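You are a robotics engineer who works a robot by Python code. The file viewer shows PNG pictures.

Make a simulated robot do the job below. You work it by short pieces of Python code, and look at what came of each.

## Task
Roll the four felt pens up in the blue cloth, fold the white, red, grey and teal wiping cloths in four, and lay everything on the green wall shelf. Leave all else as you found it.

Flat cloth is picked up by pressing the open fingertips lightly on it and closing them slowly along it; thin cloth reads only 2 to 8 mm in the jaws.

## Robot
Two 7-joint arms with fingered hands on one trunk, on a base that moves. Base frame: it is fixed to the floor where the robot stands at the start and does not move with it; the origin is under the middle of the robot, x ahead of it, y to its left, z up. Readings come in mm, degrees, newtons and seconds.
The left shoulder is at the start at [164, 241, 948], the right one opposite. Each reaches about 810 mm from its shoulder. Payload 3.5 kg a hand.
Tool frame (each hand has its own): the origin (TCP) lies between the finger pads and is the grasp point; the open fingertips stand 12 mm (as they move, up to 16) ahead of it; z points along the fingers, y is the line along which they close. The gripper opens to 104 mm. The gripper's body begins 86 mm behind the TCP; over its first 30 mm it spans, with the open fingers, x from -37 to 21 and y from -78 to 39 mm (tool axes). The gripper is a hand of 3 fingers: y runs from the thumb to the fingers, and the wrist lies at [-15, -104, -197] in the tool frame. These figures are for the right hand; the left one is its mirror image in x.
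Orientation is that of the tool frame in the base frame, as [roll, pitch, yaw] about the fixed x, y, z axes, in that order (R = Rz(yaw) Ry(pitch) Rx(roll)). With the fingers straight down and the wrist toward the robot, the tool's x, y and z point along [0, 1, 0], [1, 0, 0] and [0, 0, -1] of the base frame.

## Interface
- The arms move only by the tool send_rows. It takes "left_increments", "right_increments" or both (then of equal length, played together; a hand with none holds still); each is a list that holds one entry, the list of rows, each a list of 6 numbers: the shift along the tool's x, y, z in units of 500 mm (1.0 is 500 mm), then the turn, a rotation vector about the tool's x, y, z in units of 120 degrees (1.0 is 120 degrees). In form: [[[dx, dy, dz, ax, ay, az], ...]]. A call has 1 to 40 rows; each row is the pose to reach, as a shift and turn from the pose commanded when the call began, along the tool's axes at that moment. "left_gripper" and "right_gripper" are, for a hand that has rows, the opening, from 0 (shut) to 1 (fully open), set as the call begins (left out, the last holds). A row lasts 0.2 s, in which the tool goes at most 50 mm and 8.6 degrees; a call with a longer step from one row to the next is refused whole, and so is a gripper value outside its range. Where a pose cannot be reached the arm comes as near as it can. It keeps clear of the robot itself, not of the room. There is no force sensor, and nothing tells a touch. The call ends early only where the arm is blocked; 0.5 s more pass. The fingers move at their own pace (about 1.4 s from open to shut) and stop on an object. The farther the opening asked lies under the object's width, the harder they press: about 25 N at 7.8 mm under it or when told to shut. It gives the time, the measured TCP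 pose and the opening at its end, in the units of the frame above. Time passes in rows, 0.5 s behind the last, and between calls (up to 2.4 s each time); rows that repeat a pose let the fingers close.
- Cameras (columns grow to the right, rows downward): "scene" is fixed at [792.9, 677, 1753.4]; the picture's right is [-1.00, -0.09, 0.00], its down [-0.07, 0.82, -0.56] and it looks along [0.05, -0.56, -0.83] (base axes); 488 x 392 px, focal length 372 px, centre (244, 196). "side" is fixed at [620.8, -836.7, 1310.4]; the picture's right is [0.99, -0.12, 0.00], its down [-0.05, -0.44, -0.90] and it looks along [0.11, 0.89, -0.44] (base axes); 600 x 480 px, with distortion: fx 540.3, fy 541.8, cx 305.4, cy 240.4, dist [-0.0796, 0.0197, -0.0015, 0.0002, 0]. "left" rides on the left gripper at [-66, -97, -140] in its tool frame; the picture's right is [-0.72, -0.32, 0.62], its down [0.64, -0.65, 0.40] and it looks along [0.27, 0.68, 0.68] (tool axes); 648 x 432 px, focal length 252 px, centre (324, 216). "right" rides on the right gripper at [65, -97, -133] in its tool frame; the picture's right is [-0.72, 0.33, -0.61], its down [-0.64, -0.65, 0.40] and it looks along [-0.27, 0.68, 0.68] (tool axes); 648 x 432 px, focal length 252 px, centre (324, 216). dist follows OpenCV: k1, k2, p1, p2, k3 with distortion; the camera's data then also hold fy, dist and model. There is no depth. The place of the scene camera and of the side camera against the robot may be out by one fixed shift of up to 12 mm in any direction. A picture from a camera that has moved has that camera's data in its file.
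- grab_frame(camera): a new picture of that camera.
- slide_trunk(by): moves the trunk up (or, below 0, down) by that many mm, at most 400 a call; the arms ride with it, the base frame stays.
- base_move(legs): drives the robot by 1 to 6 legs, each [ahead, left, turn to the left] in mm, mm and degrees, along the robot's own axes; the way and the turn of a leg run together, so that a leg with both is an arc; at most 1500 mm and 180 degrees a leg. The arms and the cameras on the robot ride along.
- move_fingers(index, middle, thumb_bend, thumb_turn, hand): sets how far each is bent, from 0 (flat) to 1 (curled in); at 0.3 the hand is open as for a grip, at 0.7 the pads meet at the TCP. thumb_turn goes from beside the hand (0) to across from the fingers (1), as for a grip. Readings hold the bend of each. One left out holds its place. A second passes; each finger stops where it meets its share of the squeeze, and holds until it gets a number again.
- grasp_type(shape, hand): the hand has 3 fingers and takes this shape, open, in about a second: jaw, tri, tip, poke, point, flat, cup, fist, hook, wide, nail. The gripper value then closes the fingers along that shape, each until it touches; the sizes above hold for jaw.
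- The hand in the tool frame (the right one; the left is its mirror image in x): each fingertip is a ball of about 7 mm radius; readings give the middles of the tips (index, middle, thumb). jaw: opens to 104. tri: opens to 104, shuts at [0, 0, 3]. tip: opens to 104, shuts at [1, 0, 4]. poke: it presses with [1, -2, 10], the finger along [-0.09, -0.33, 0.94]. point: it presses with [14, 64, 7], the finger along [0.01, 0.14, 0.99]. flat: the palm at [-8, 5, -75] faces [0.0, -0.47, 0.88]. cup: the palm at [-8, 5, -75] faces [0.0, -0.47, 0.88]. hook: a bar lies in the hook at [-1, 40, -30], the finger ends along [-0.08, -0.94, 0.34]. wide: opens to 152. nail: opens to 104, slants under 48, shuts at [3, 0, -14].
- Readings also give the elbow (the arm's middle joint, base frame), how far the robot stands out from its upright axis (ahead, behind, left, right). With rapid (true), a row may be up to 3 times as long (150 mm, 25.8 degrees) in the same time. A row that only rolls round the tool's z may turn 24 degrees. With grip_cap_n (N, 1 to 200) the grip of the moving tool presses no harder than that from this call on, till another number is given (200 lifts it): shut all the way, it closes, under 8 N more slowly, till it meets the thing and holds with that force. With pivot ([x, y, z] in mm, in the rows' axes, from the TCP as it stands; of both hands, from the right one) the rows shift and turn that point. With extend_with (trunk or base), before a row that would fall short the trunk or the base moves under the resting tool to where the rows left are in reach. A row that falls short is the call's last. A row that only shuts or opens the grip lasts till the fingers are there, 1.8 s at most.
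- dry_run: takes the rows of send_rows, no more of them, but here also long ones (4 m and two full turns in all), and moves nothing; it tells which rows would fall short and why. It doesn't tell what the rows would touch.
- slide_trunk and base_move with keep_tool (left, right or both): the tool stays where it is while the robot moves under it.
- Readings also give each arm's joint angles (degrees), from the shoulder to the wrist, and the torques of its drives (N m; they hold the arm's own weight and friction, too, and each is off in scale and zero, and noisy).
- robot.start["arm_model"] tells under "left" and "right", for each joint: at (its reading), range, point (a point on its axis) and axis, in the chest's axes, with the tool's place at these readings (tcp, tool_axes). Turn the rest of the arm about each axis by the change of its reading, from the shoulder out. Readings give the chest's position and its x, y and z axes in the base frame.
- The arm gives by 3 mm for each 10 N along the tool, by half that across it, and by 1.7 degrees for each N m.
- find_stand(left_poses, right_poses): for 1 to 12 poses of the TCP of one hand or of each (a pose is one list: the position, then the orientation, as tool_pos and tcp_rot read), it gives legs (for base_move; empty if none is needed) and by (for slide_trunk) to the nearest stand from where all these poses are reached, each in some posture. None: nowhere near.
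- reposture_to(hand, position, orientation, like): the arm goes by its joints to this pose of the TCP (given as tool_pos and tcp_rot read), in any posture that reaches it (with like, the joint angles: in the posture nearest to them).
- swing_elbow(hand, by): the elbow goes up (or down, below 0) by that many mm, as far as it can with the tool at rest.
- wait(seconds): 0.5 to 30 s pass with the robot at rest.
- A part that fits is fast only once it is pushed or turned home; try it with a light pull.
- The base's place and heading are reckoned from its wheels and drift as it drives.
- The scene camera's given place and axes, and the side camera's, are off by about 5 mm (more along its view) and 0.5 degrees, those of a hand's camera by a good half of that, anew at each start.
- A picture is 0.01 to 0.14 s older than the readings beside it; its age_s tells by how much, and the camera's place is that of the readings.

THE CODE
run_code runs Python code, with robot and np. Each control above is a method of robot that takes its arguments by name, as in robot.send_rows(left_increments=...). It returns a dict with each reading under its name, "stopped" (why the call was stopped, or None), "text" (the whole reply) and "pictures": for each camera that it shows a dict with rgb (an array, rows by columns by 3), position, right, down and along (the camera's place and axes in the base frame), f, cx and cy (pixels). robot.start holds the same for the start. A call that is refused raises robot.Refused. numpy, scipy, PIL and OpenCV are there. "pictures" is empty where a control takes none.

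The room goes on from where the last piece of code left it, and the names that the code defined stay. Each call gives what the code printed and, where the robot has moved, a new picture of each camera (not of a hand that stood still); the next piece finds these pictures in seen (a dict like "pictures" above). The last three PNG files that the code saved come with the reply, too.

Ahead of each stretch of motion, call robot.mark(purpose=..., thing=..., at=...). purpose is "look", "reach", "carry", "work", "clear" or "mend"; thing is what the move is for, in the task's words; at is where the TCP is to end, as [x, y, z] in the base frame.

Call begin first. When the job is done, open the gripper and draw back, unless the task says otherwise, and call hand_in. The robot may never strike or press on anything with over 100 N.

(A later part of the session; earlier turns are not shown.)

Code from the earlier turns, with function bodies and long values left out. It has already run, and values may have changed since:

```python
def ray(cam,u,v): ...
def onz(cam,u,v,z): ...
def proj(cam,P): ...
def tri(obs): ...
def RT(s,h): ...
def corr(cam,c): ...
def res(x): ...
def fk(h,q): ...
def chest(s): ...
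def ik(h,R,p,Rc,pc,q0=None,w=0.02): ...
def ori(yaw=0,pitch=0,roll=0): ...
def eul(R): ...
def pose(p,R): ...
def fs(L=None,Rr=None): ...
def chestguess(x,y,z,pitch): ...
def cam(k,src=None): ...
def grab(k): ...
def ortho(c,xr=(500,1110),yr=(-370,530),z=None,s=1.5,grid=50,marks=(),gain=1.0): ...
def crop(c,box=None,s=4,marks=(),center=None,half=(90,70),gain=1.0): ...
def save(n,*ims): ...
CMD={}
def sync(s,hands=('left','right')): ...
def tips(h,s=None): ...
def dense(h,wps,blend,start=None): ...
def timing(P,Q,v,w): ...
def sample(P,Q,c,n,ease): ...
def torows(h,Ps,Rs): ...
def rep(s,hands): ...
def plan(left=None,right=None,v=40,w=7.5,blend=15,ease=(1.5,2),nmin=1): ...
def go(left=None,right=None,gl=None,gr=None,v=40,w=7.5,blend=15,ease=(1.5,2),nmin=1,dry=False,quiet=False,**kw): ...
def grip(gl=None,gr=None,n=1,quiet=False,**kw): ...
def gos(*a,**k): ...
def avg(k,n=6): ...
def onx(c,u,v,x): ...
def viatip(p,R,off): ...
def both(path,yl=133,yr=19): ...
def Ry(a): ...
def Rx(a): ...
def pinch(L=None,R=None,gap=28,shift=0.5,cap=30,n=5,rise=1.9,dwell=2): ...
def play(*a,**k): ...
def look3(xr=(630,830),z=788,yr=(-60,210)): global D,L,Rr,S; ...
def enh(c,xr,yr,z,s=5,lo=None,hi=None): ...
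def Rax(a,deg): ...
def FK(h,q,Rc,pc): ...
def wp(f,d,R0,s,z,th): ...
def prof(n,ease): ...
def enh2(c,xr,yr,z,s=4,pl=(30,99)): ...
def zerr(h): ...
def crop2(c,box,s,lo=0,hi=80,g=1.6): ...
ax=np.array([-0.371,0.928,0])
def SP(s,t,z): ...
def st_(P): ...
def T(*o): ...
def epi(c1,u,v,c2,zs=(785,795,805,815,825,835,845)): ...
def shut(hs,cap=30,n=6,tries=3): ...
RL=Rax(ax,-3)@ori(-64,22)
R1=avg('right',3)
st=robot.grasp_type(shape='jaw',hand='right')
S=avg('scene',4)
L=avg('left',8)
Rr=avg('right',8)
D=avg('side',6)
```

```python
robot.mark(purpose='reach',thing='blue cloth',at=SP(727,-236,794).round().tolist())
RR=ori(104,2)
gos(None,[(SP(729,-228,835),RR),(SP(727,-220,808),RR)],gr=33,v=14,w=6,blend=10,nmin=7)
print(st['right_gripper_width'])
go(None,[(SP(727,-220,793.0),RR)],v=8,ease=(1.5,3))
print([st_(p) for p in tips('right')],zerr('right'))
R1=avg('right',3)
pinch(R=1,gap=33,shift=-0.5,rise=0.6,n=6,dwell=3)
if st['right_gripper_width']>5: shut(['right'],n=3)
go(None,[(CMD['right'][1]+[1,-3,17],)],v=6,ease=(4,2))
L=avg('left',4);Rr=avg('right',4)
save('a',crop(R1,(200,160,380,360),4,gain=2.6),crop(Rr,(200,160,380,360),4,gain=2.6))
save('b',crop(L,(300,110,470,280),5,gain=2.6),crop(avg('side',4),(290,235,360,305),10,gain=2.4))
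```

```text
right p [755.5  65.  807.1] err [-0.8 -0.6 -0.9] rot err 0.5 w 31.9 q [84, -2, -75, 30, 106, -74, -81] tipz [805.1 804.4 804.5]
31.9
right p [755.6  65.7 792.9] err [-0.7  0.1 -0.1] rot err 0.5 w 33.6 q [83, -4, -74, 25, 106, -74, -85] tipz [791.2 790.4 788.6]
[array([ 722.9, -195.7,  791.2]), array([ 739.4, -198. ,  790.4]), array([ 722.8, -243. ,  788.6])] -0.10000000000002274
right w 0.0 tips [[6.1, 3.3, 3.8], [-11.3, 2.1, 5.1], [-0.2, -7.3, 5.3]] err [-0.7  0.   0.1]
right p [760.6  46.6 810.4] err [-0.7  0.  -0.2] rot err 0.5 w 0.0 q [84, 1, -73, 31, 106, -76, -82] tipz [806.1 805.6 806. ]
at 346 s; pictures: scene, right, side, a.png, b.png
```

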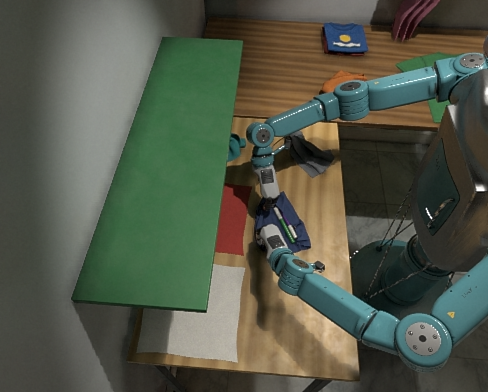

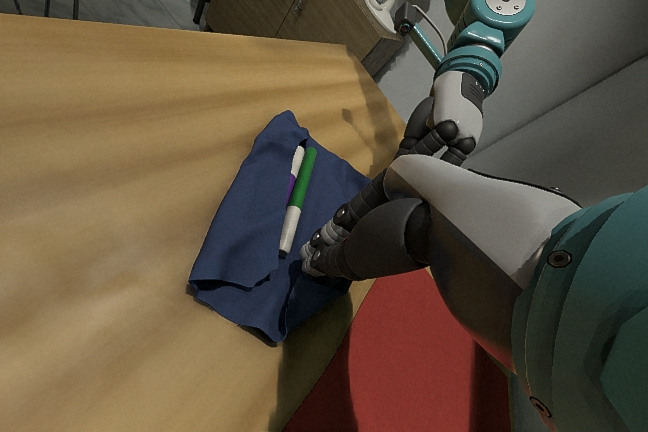

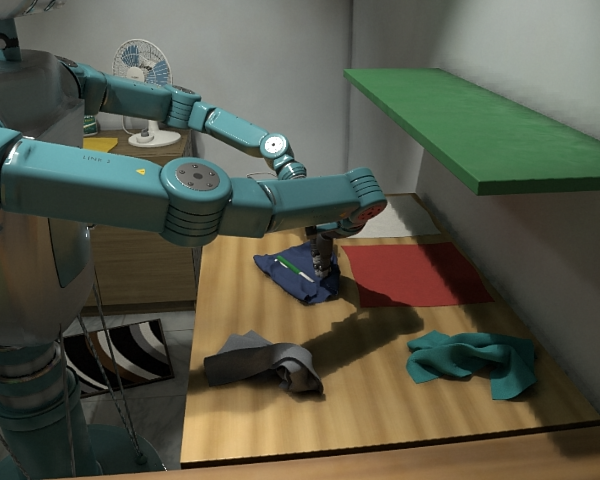

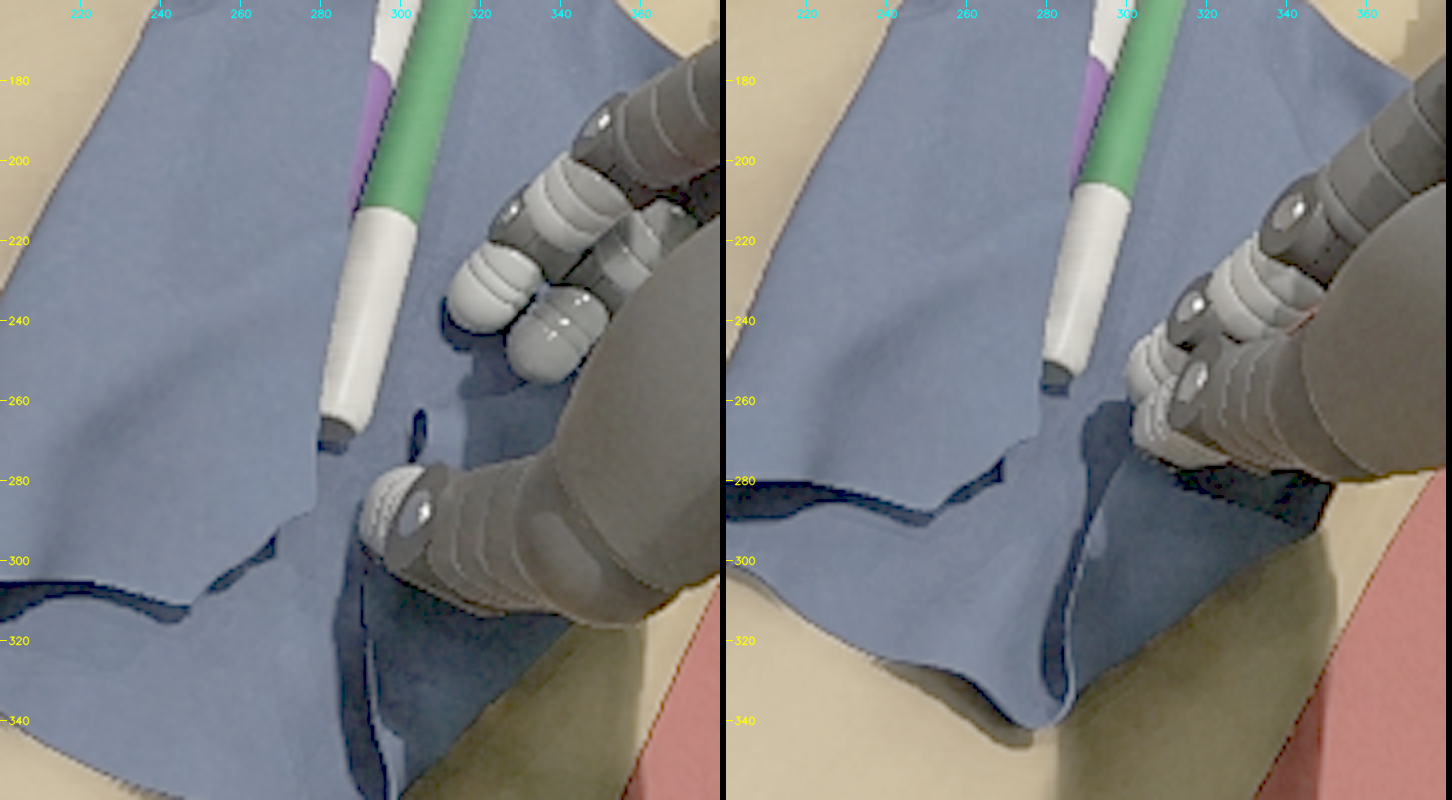

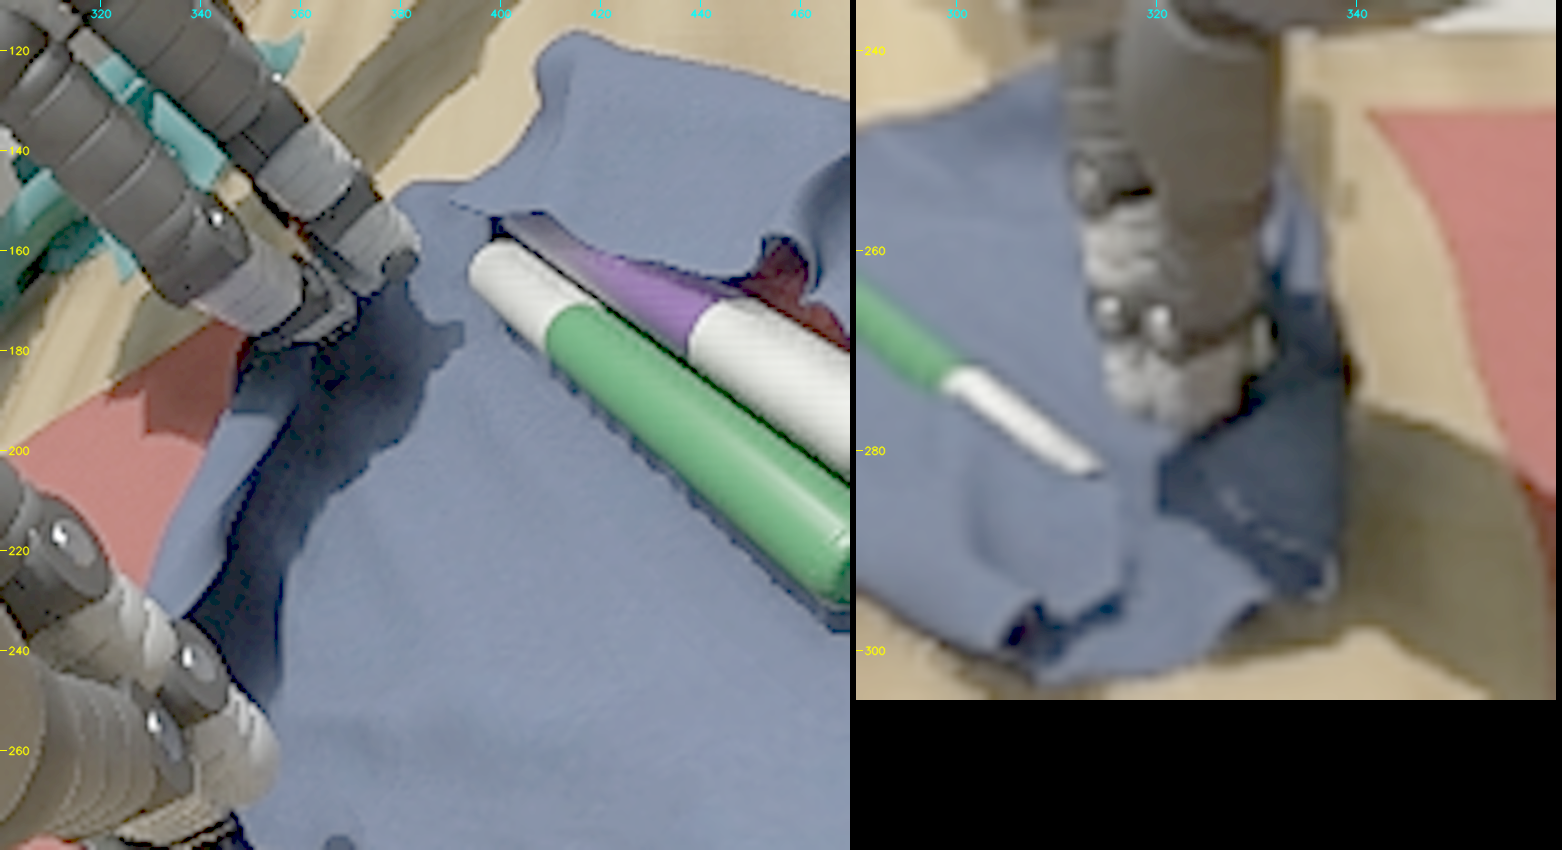

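```python
robot.mark(purpose='work',thing='blue cloth',at=SP(725,-186,876).round().tolist())
RL=ori(-66,12);RR=ori(104,6)
gos([(SP(765,-114,842),ori(-65,17)),(SP(728,-108,874),RL)],[(SP(738,-250,840),RR),(SP(728,-263,874),RR)],v=10,w=5,ease=(2,2))
look3(z=790)
save('c',crop(L,(280,120,500,400),3,gain=2.6),crop(Rr,(150,110,380,390),3,gain=2.6))
```

```text
left p [715.5 169.6 874. ] err [-0.2 -0.3 -0. ] rot err 0.6 w 0.0 q [97, 49, -102, 99, 109, -30, -31] tipz [871.4 870.7 873. ]
right p [773.3  26.3 873.7] err [ 0.1  0.3 -0.3] rot err 0.1 w 0.0 q [89, 5, -72, 33, 112, -80, -82] tipz [869.5 869.  869. ]
at 349 s; pictures: scene, right, left, side, a.png, b.png, c.png
```

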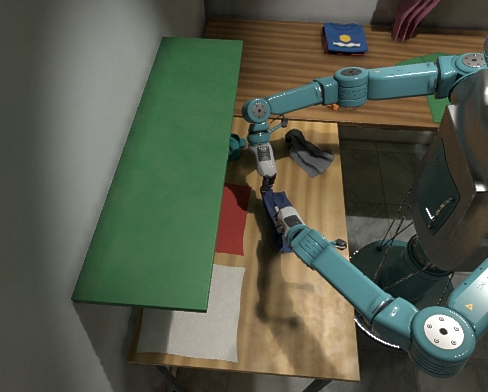

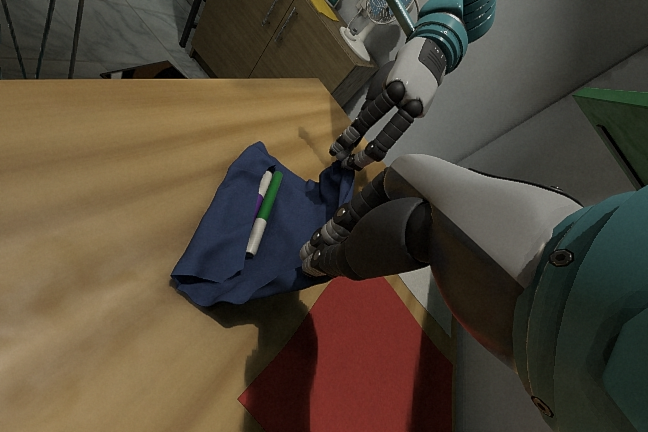

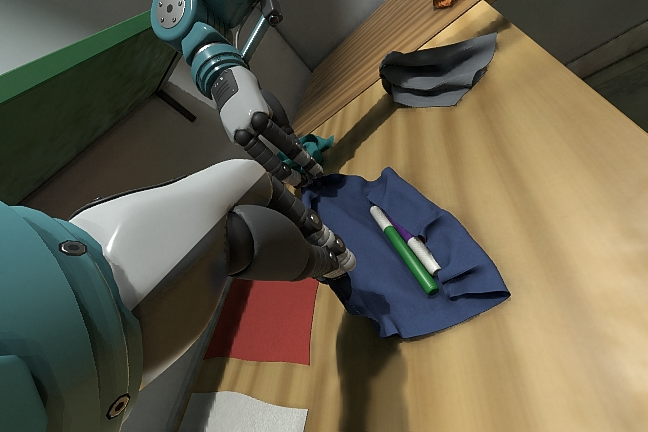

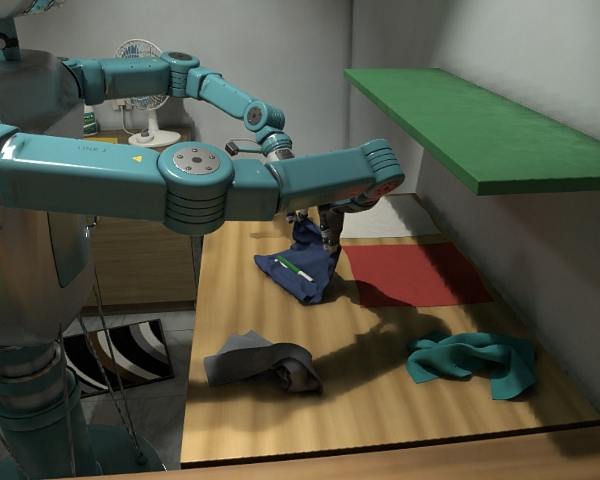

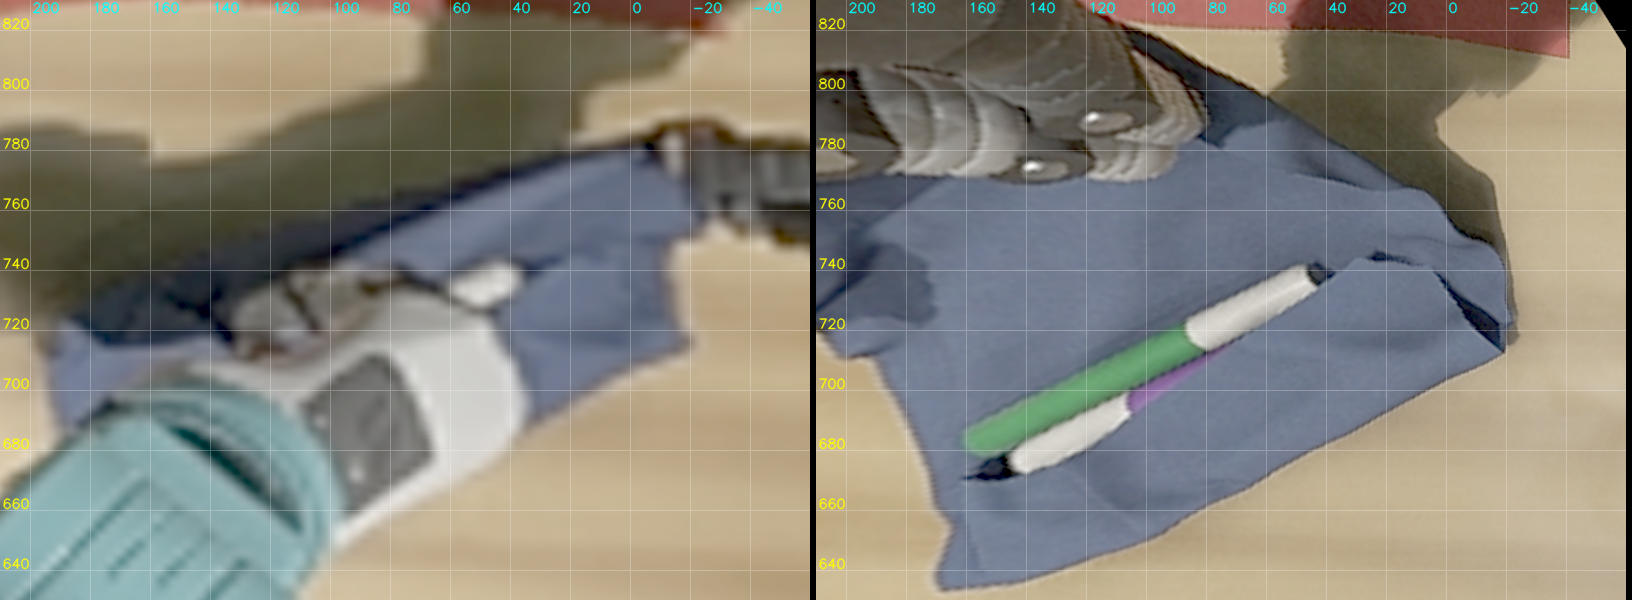

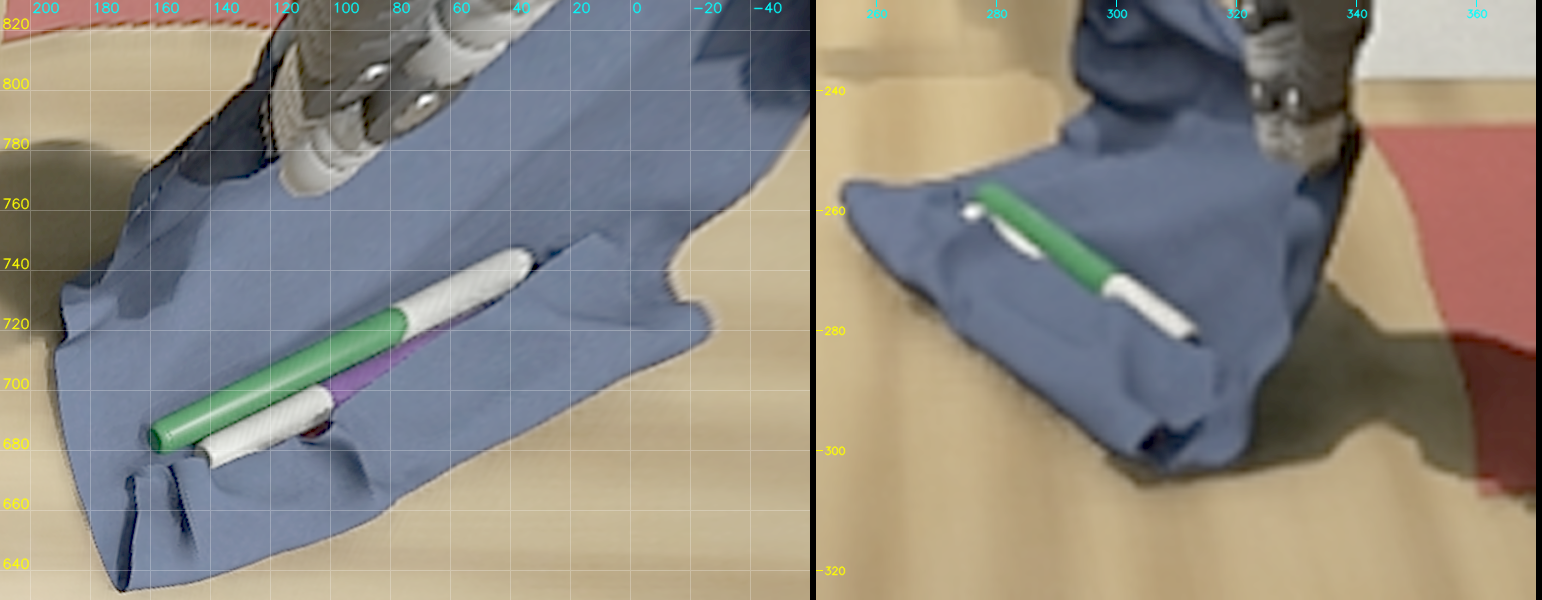

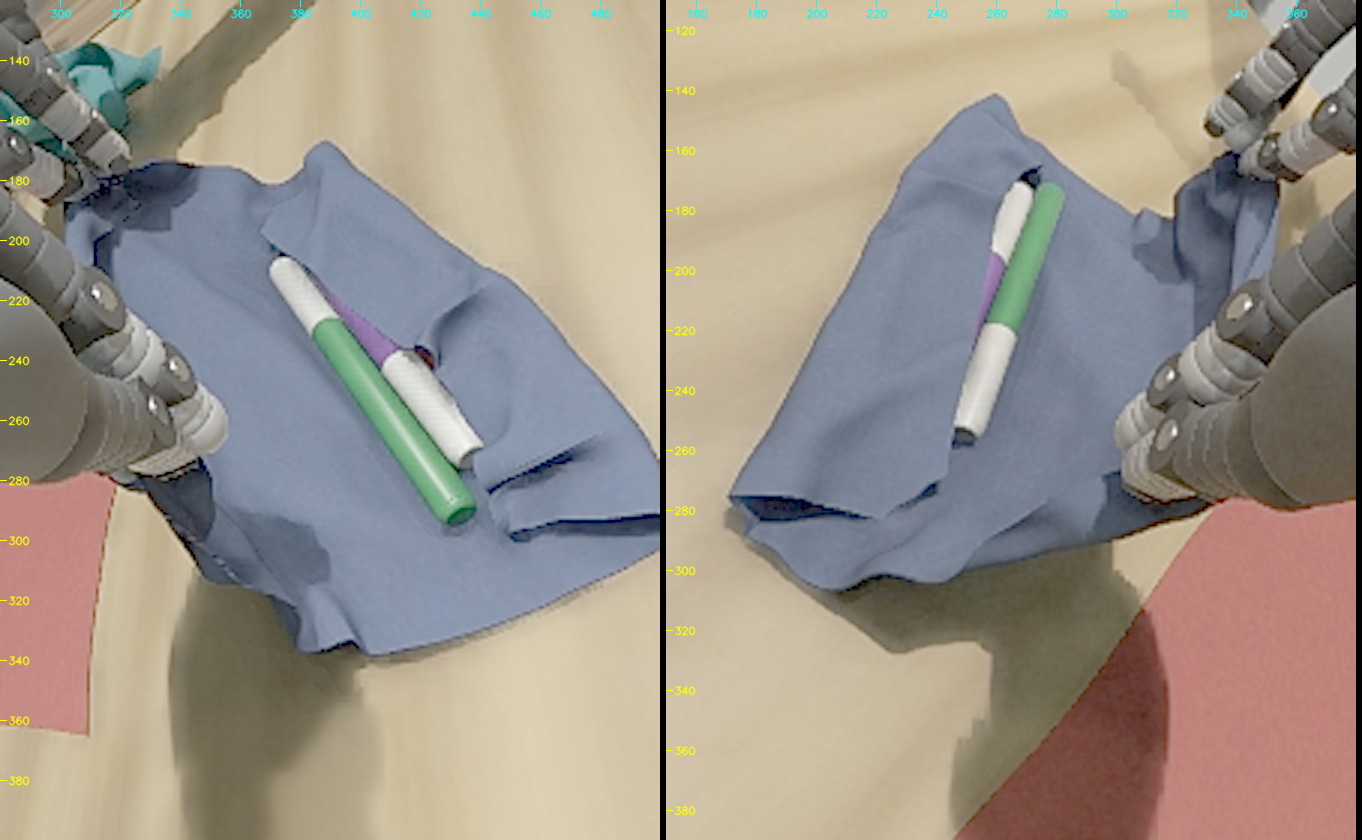

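```python
robot.mark(purpose='work',thing='blue cloth',at=SP(626,-185,803).round().tolist())
def arc(side):
    t=-103 if side=='L' else -267;e=9 if side=='L' else 0
    R0=ori(-66,10) if side=='L' else ori(104,6)
    return [(SP(698,t,869+e),Rax(ax,-8)@R0),(SP(670-e*.4,t,860+e*.9),Rax(ax,-16)@R0),(SP(648-e*.7,t,843+e*.7),Rax(ax,-22)@R0),(SP(634-e,t,820+e*.3),Rax(ax,-27)@R0)]
gos(arc('L'),arc('R'),v=12,w=4,blend=15,ease=(2,2))
look3(xr=(600,800),z=793)
save('c',crop(L,(240,120,460,400),3,gain=2.6),crop(Rr,(190,110,420,390),3,gain=2.6))
```

```text
left p [618.  135.6 822.5] err [-0.2 -0.7 -0.2] rot err 0.6 w 0.0 q [81, 51, -103, 132, 11, -45, 34] tipz [816.9 826.2 822.2]
right p [685.5 -11.4 819.6] err [-1.9  1.2 -0.4] rot err 0.6 w 0.0 q [68, 41, -73, 98, 96, -43, -74] tipz [813.1 820.5 816.2]
at 352 s; pictures: scene, right, left, side, a.png, b.png, c.png
```

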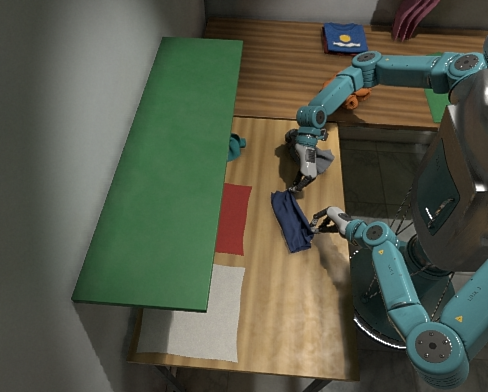

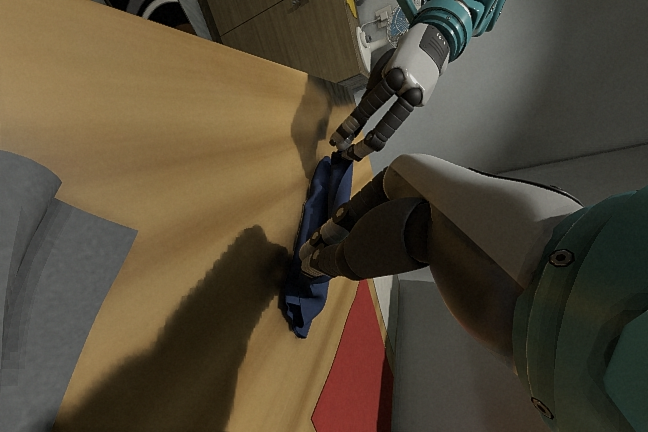

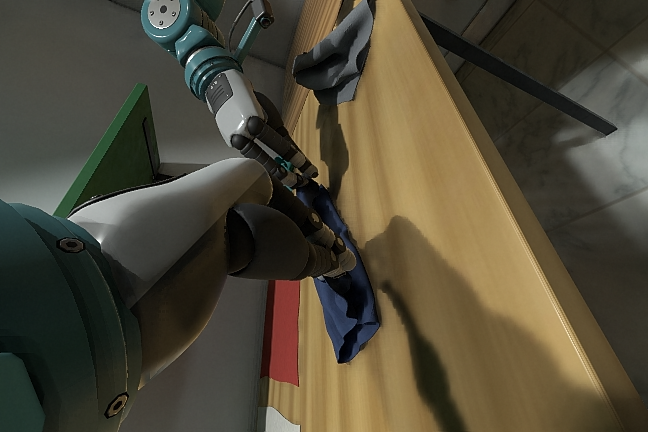

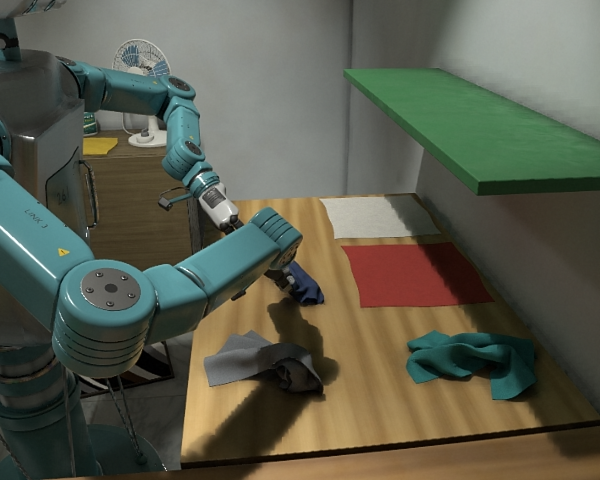

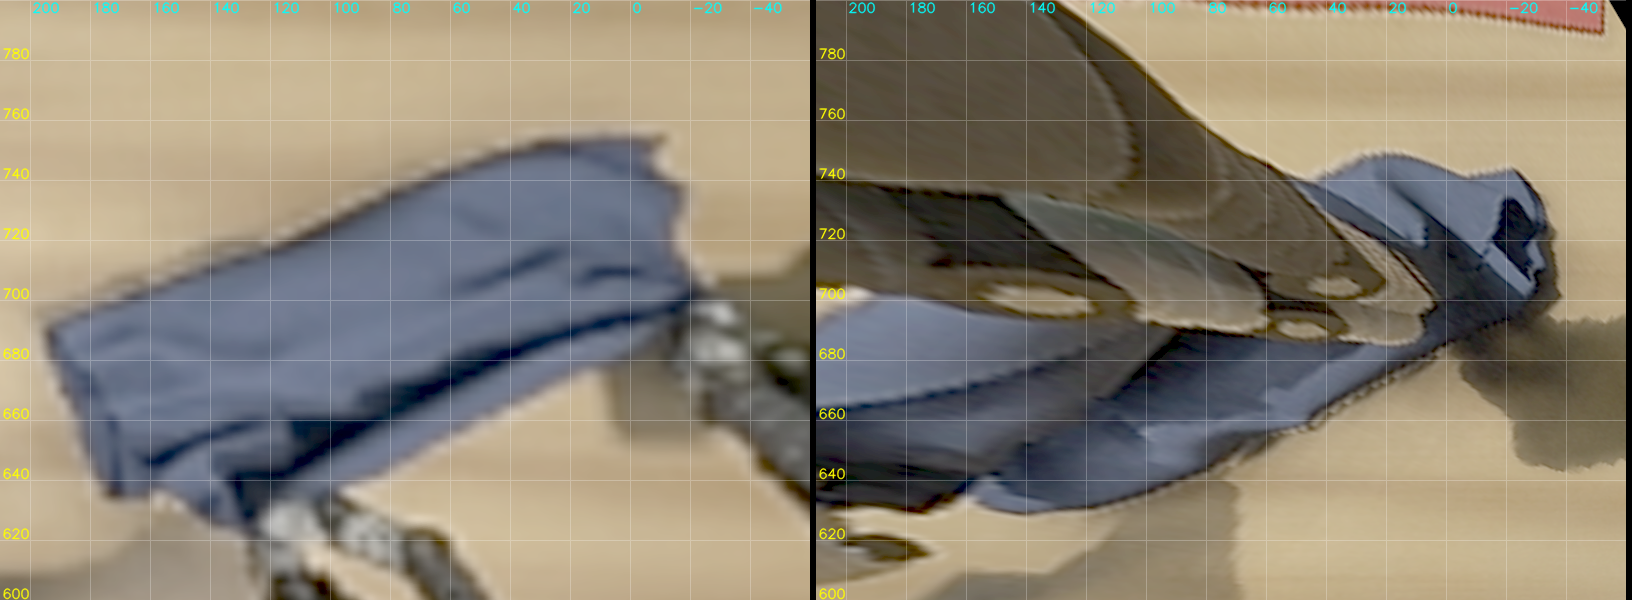

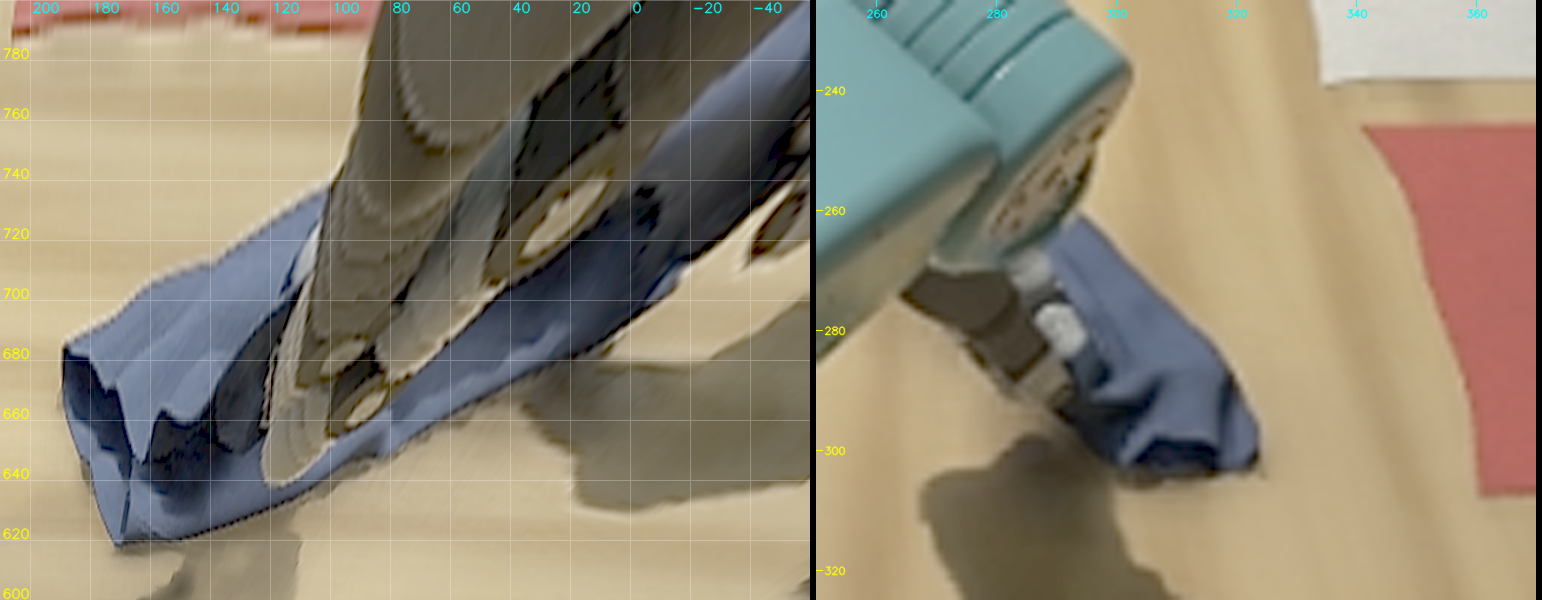

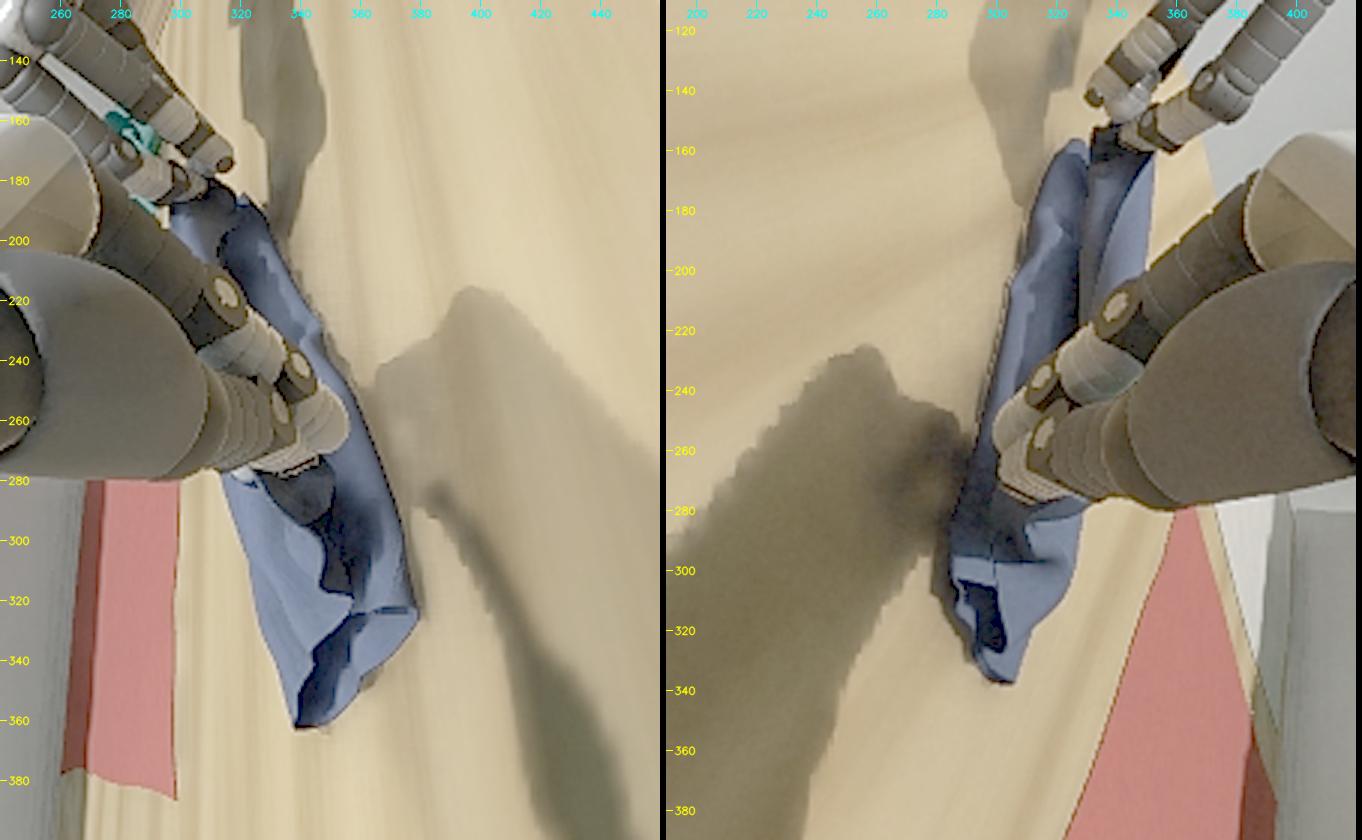

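```python
RLe=Rax(ax,-27)@ori(-66,10);RRe=Rax(ax,-27)@ori(104,6)
gos([(SP(611,-101,803),RLe)],[(SP(623,-269,802),RRe)],v=7,w=4,ease=(2,2))
look3(xr=(600,800),z=793)
save('c',crop(L,(240,120,460,400),3,gain=2.6),crop(Rr,(190,110,420,390),3,gain=2.6))
```

```text
left p [605.2 131.4 803.5] err [ 0.7 -1.6  0.5] rot err 0.7 w 0.0 q [76, 50, -103, 132, 5, -46, 35] tipz [797.9 807.2 803.2]
right p [675.7 -17.  801.7] err [-2.2  1.5 -0.3] rot err 0.7 w 0.0 q [66, 42, -74, 99, 96, -42, -76] tipz [795.2 802.6 798.3]
at 355 s; pictures: scene, right, left, side, a.png, b.png, c.png
```

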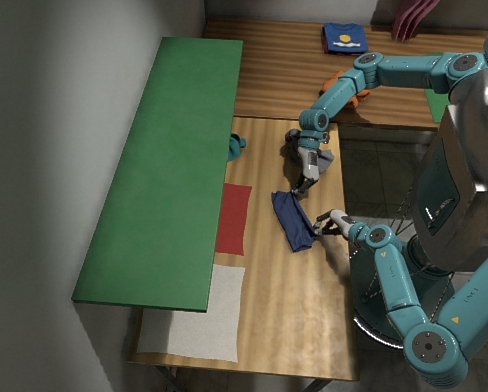

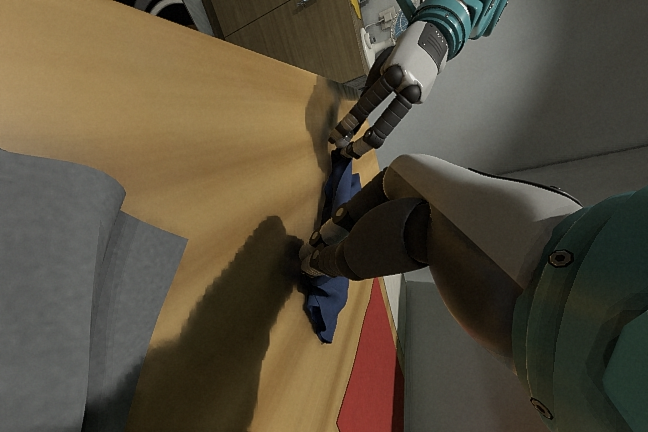

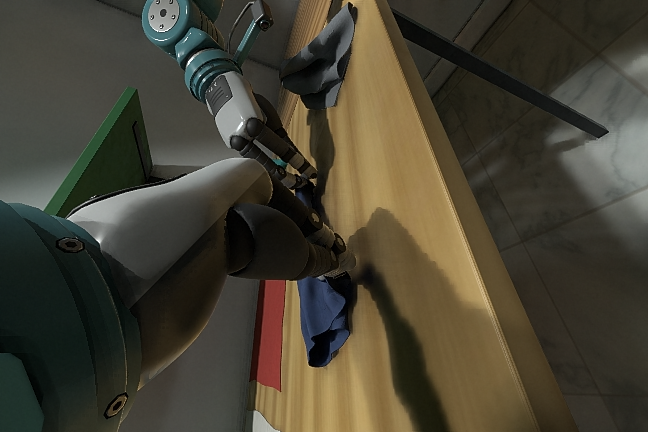

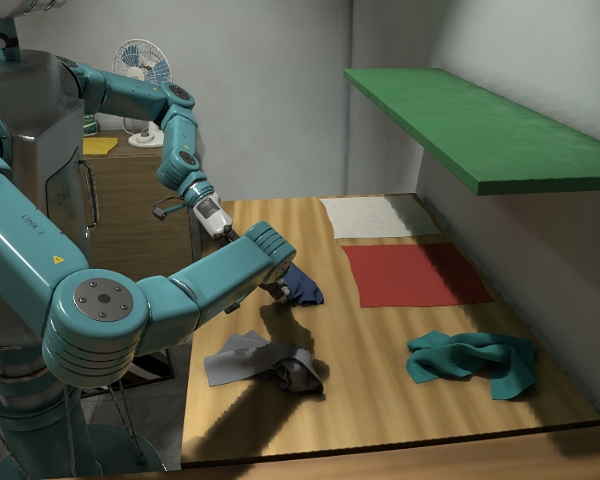

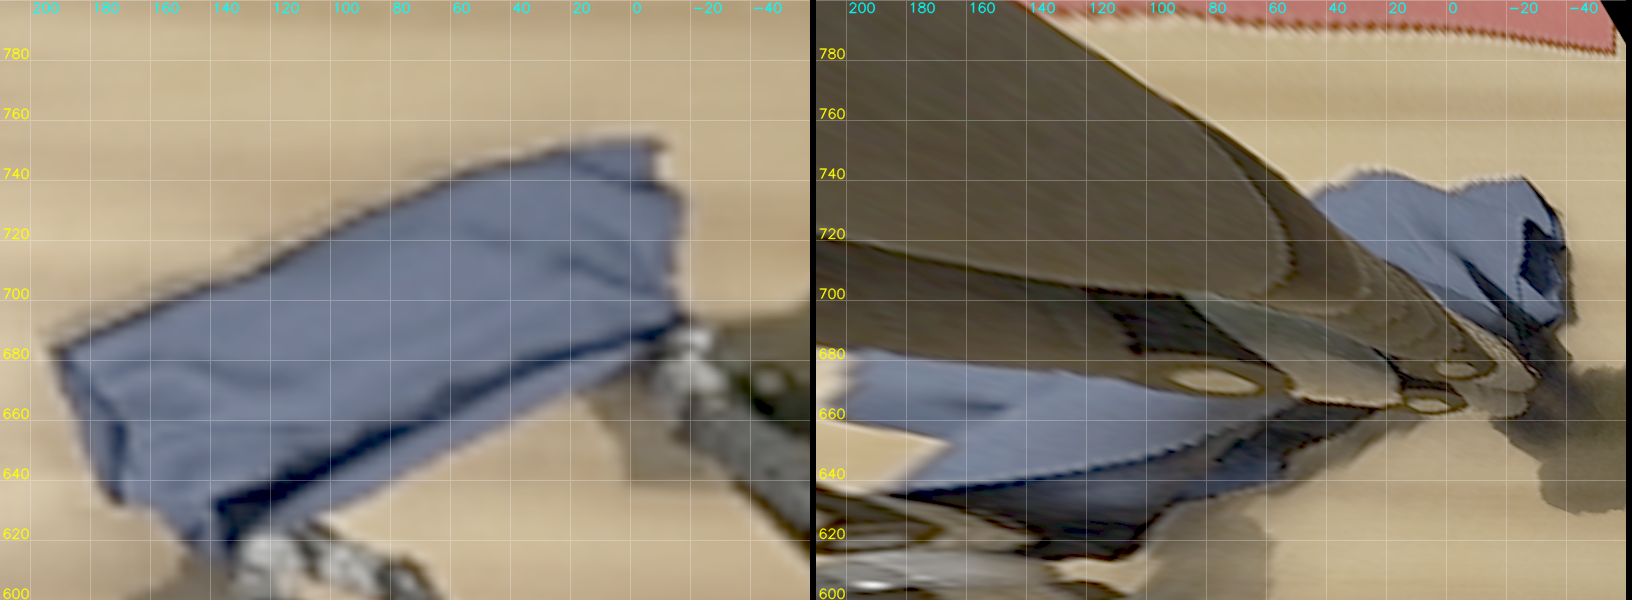

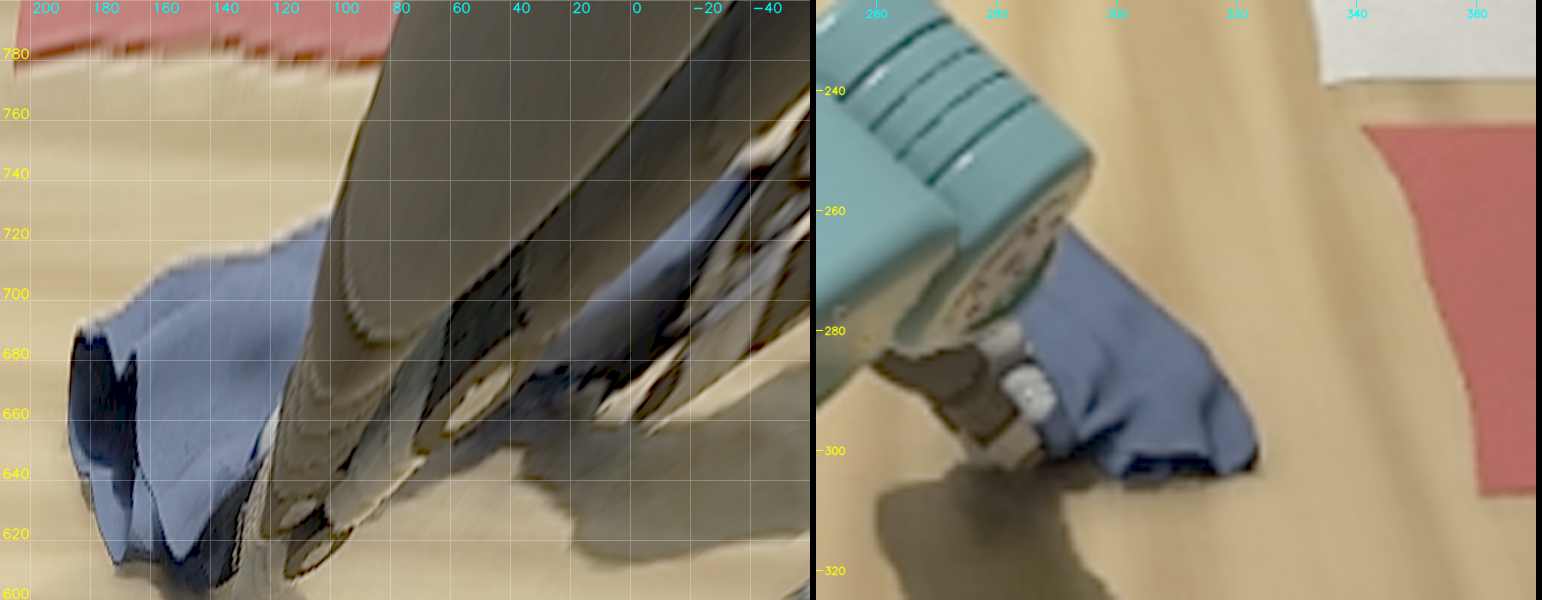

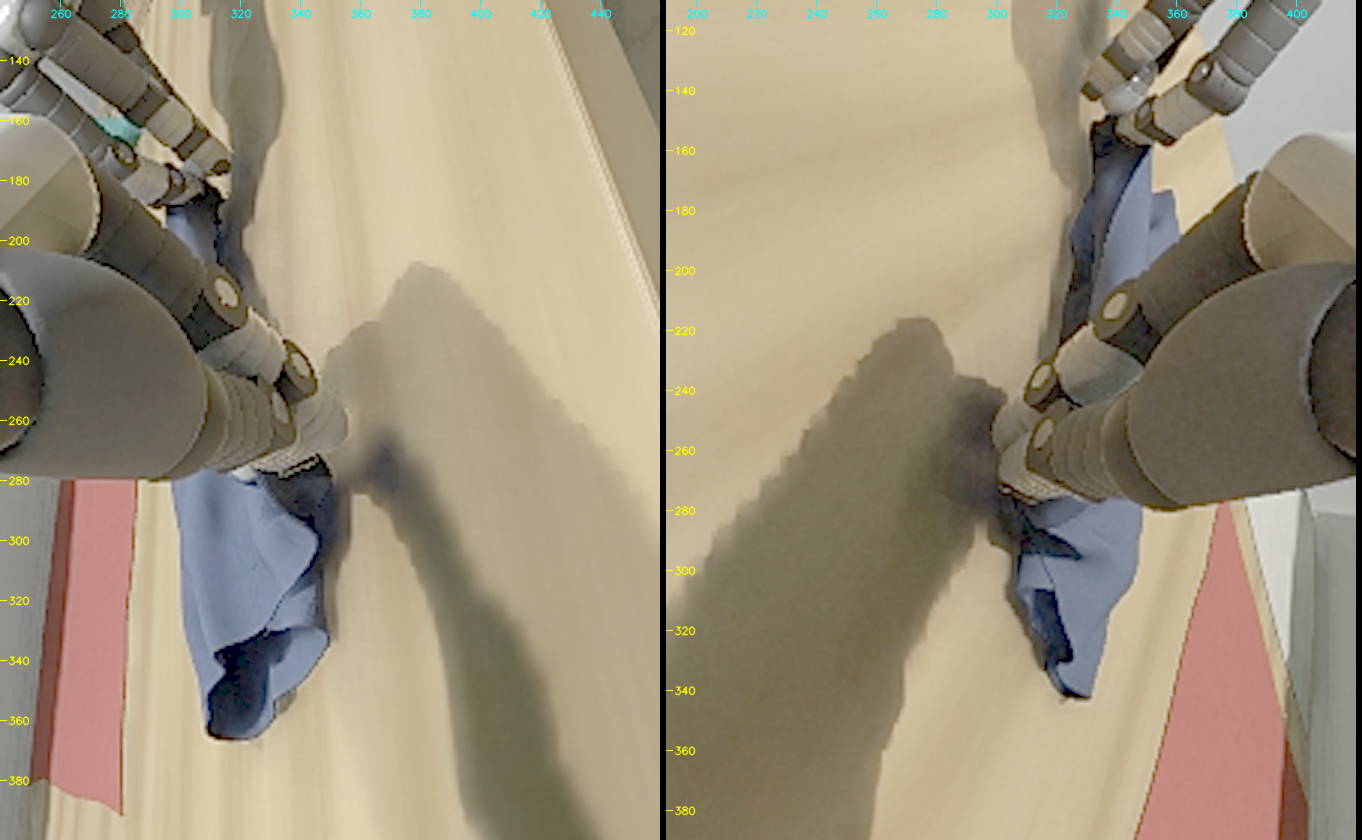

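```python
robot.mark(purpose='clear',thing='blue cloth',at=SP(640,-300,870).round().tolist())
grip(gl=24,gr=24,n=5)
RL=ori(-68,0.8)
robot.mark(purpose='reach',thing='blue cloth',at=SP(664,-186,830).round().tolist())
gos([(SP(600,-100,828),RLe),(SP(625,-125,850),Rax(ax,-12)@ori(-67,5)),(SP(655,-165,850),RL)],[(SP(612,-272,828),RRe),(SP(625,-305,862),Rax(ax,-15)@ori(95,6)),(SP(650,-335,885),Rax(ax,-6)@ori(85,6))],v=22,w=6)
look3(xr=(600,800),z=793)
save('c',crop(L,center=SP(670,-185,790),half=(110,140),s=3,gain=2.6),crop(Rr,center=SP(670,-185,790),half=(100,100),s=4,gain=2.6))
```

```text
left p [605.1 132.8 802.4] err [ 0.6 -0.2 -0.6] rot err 0.3 w 24.4 q [76, 50, -103, 132, 6, -46, 35] tipz [799.2 806.9 796.3]
right p [677.3 -18.3 801.8] err [-0.6  0.2 -0.2] rot err 0.5 w 24.9 q [66, 42, -74, 99, 96, -42, -76] tipz [798.3 805.8 796.1]
left p [669.   89.8 850.5] err [-0.1 -0.1  0.5] rot err 0.4 w 24.4 q [101, 34, -107, 104, 84, -36, 3] tipz [846.8 846.  847. ]
right p [727.4 -68.6 885. ] err [-0.1  1.1 -0. ] rot err 0.5 w 24.9 q [80, 41, -71, 87, 105, -59, -52] tipz [883.2 884.7 879. ]
at 359 s; pictures: scene, right, left, side, a.png, b.png, c.png
```

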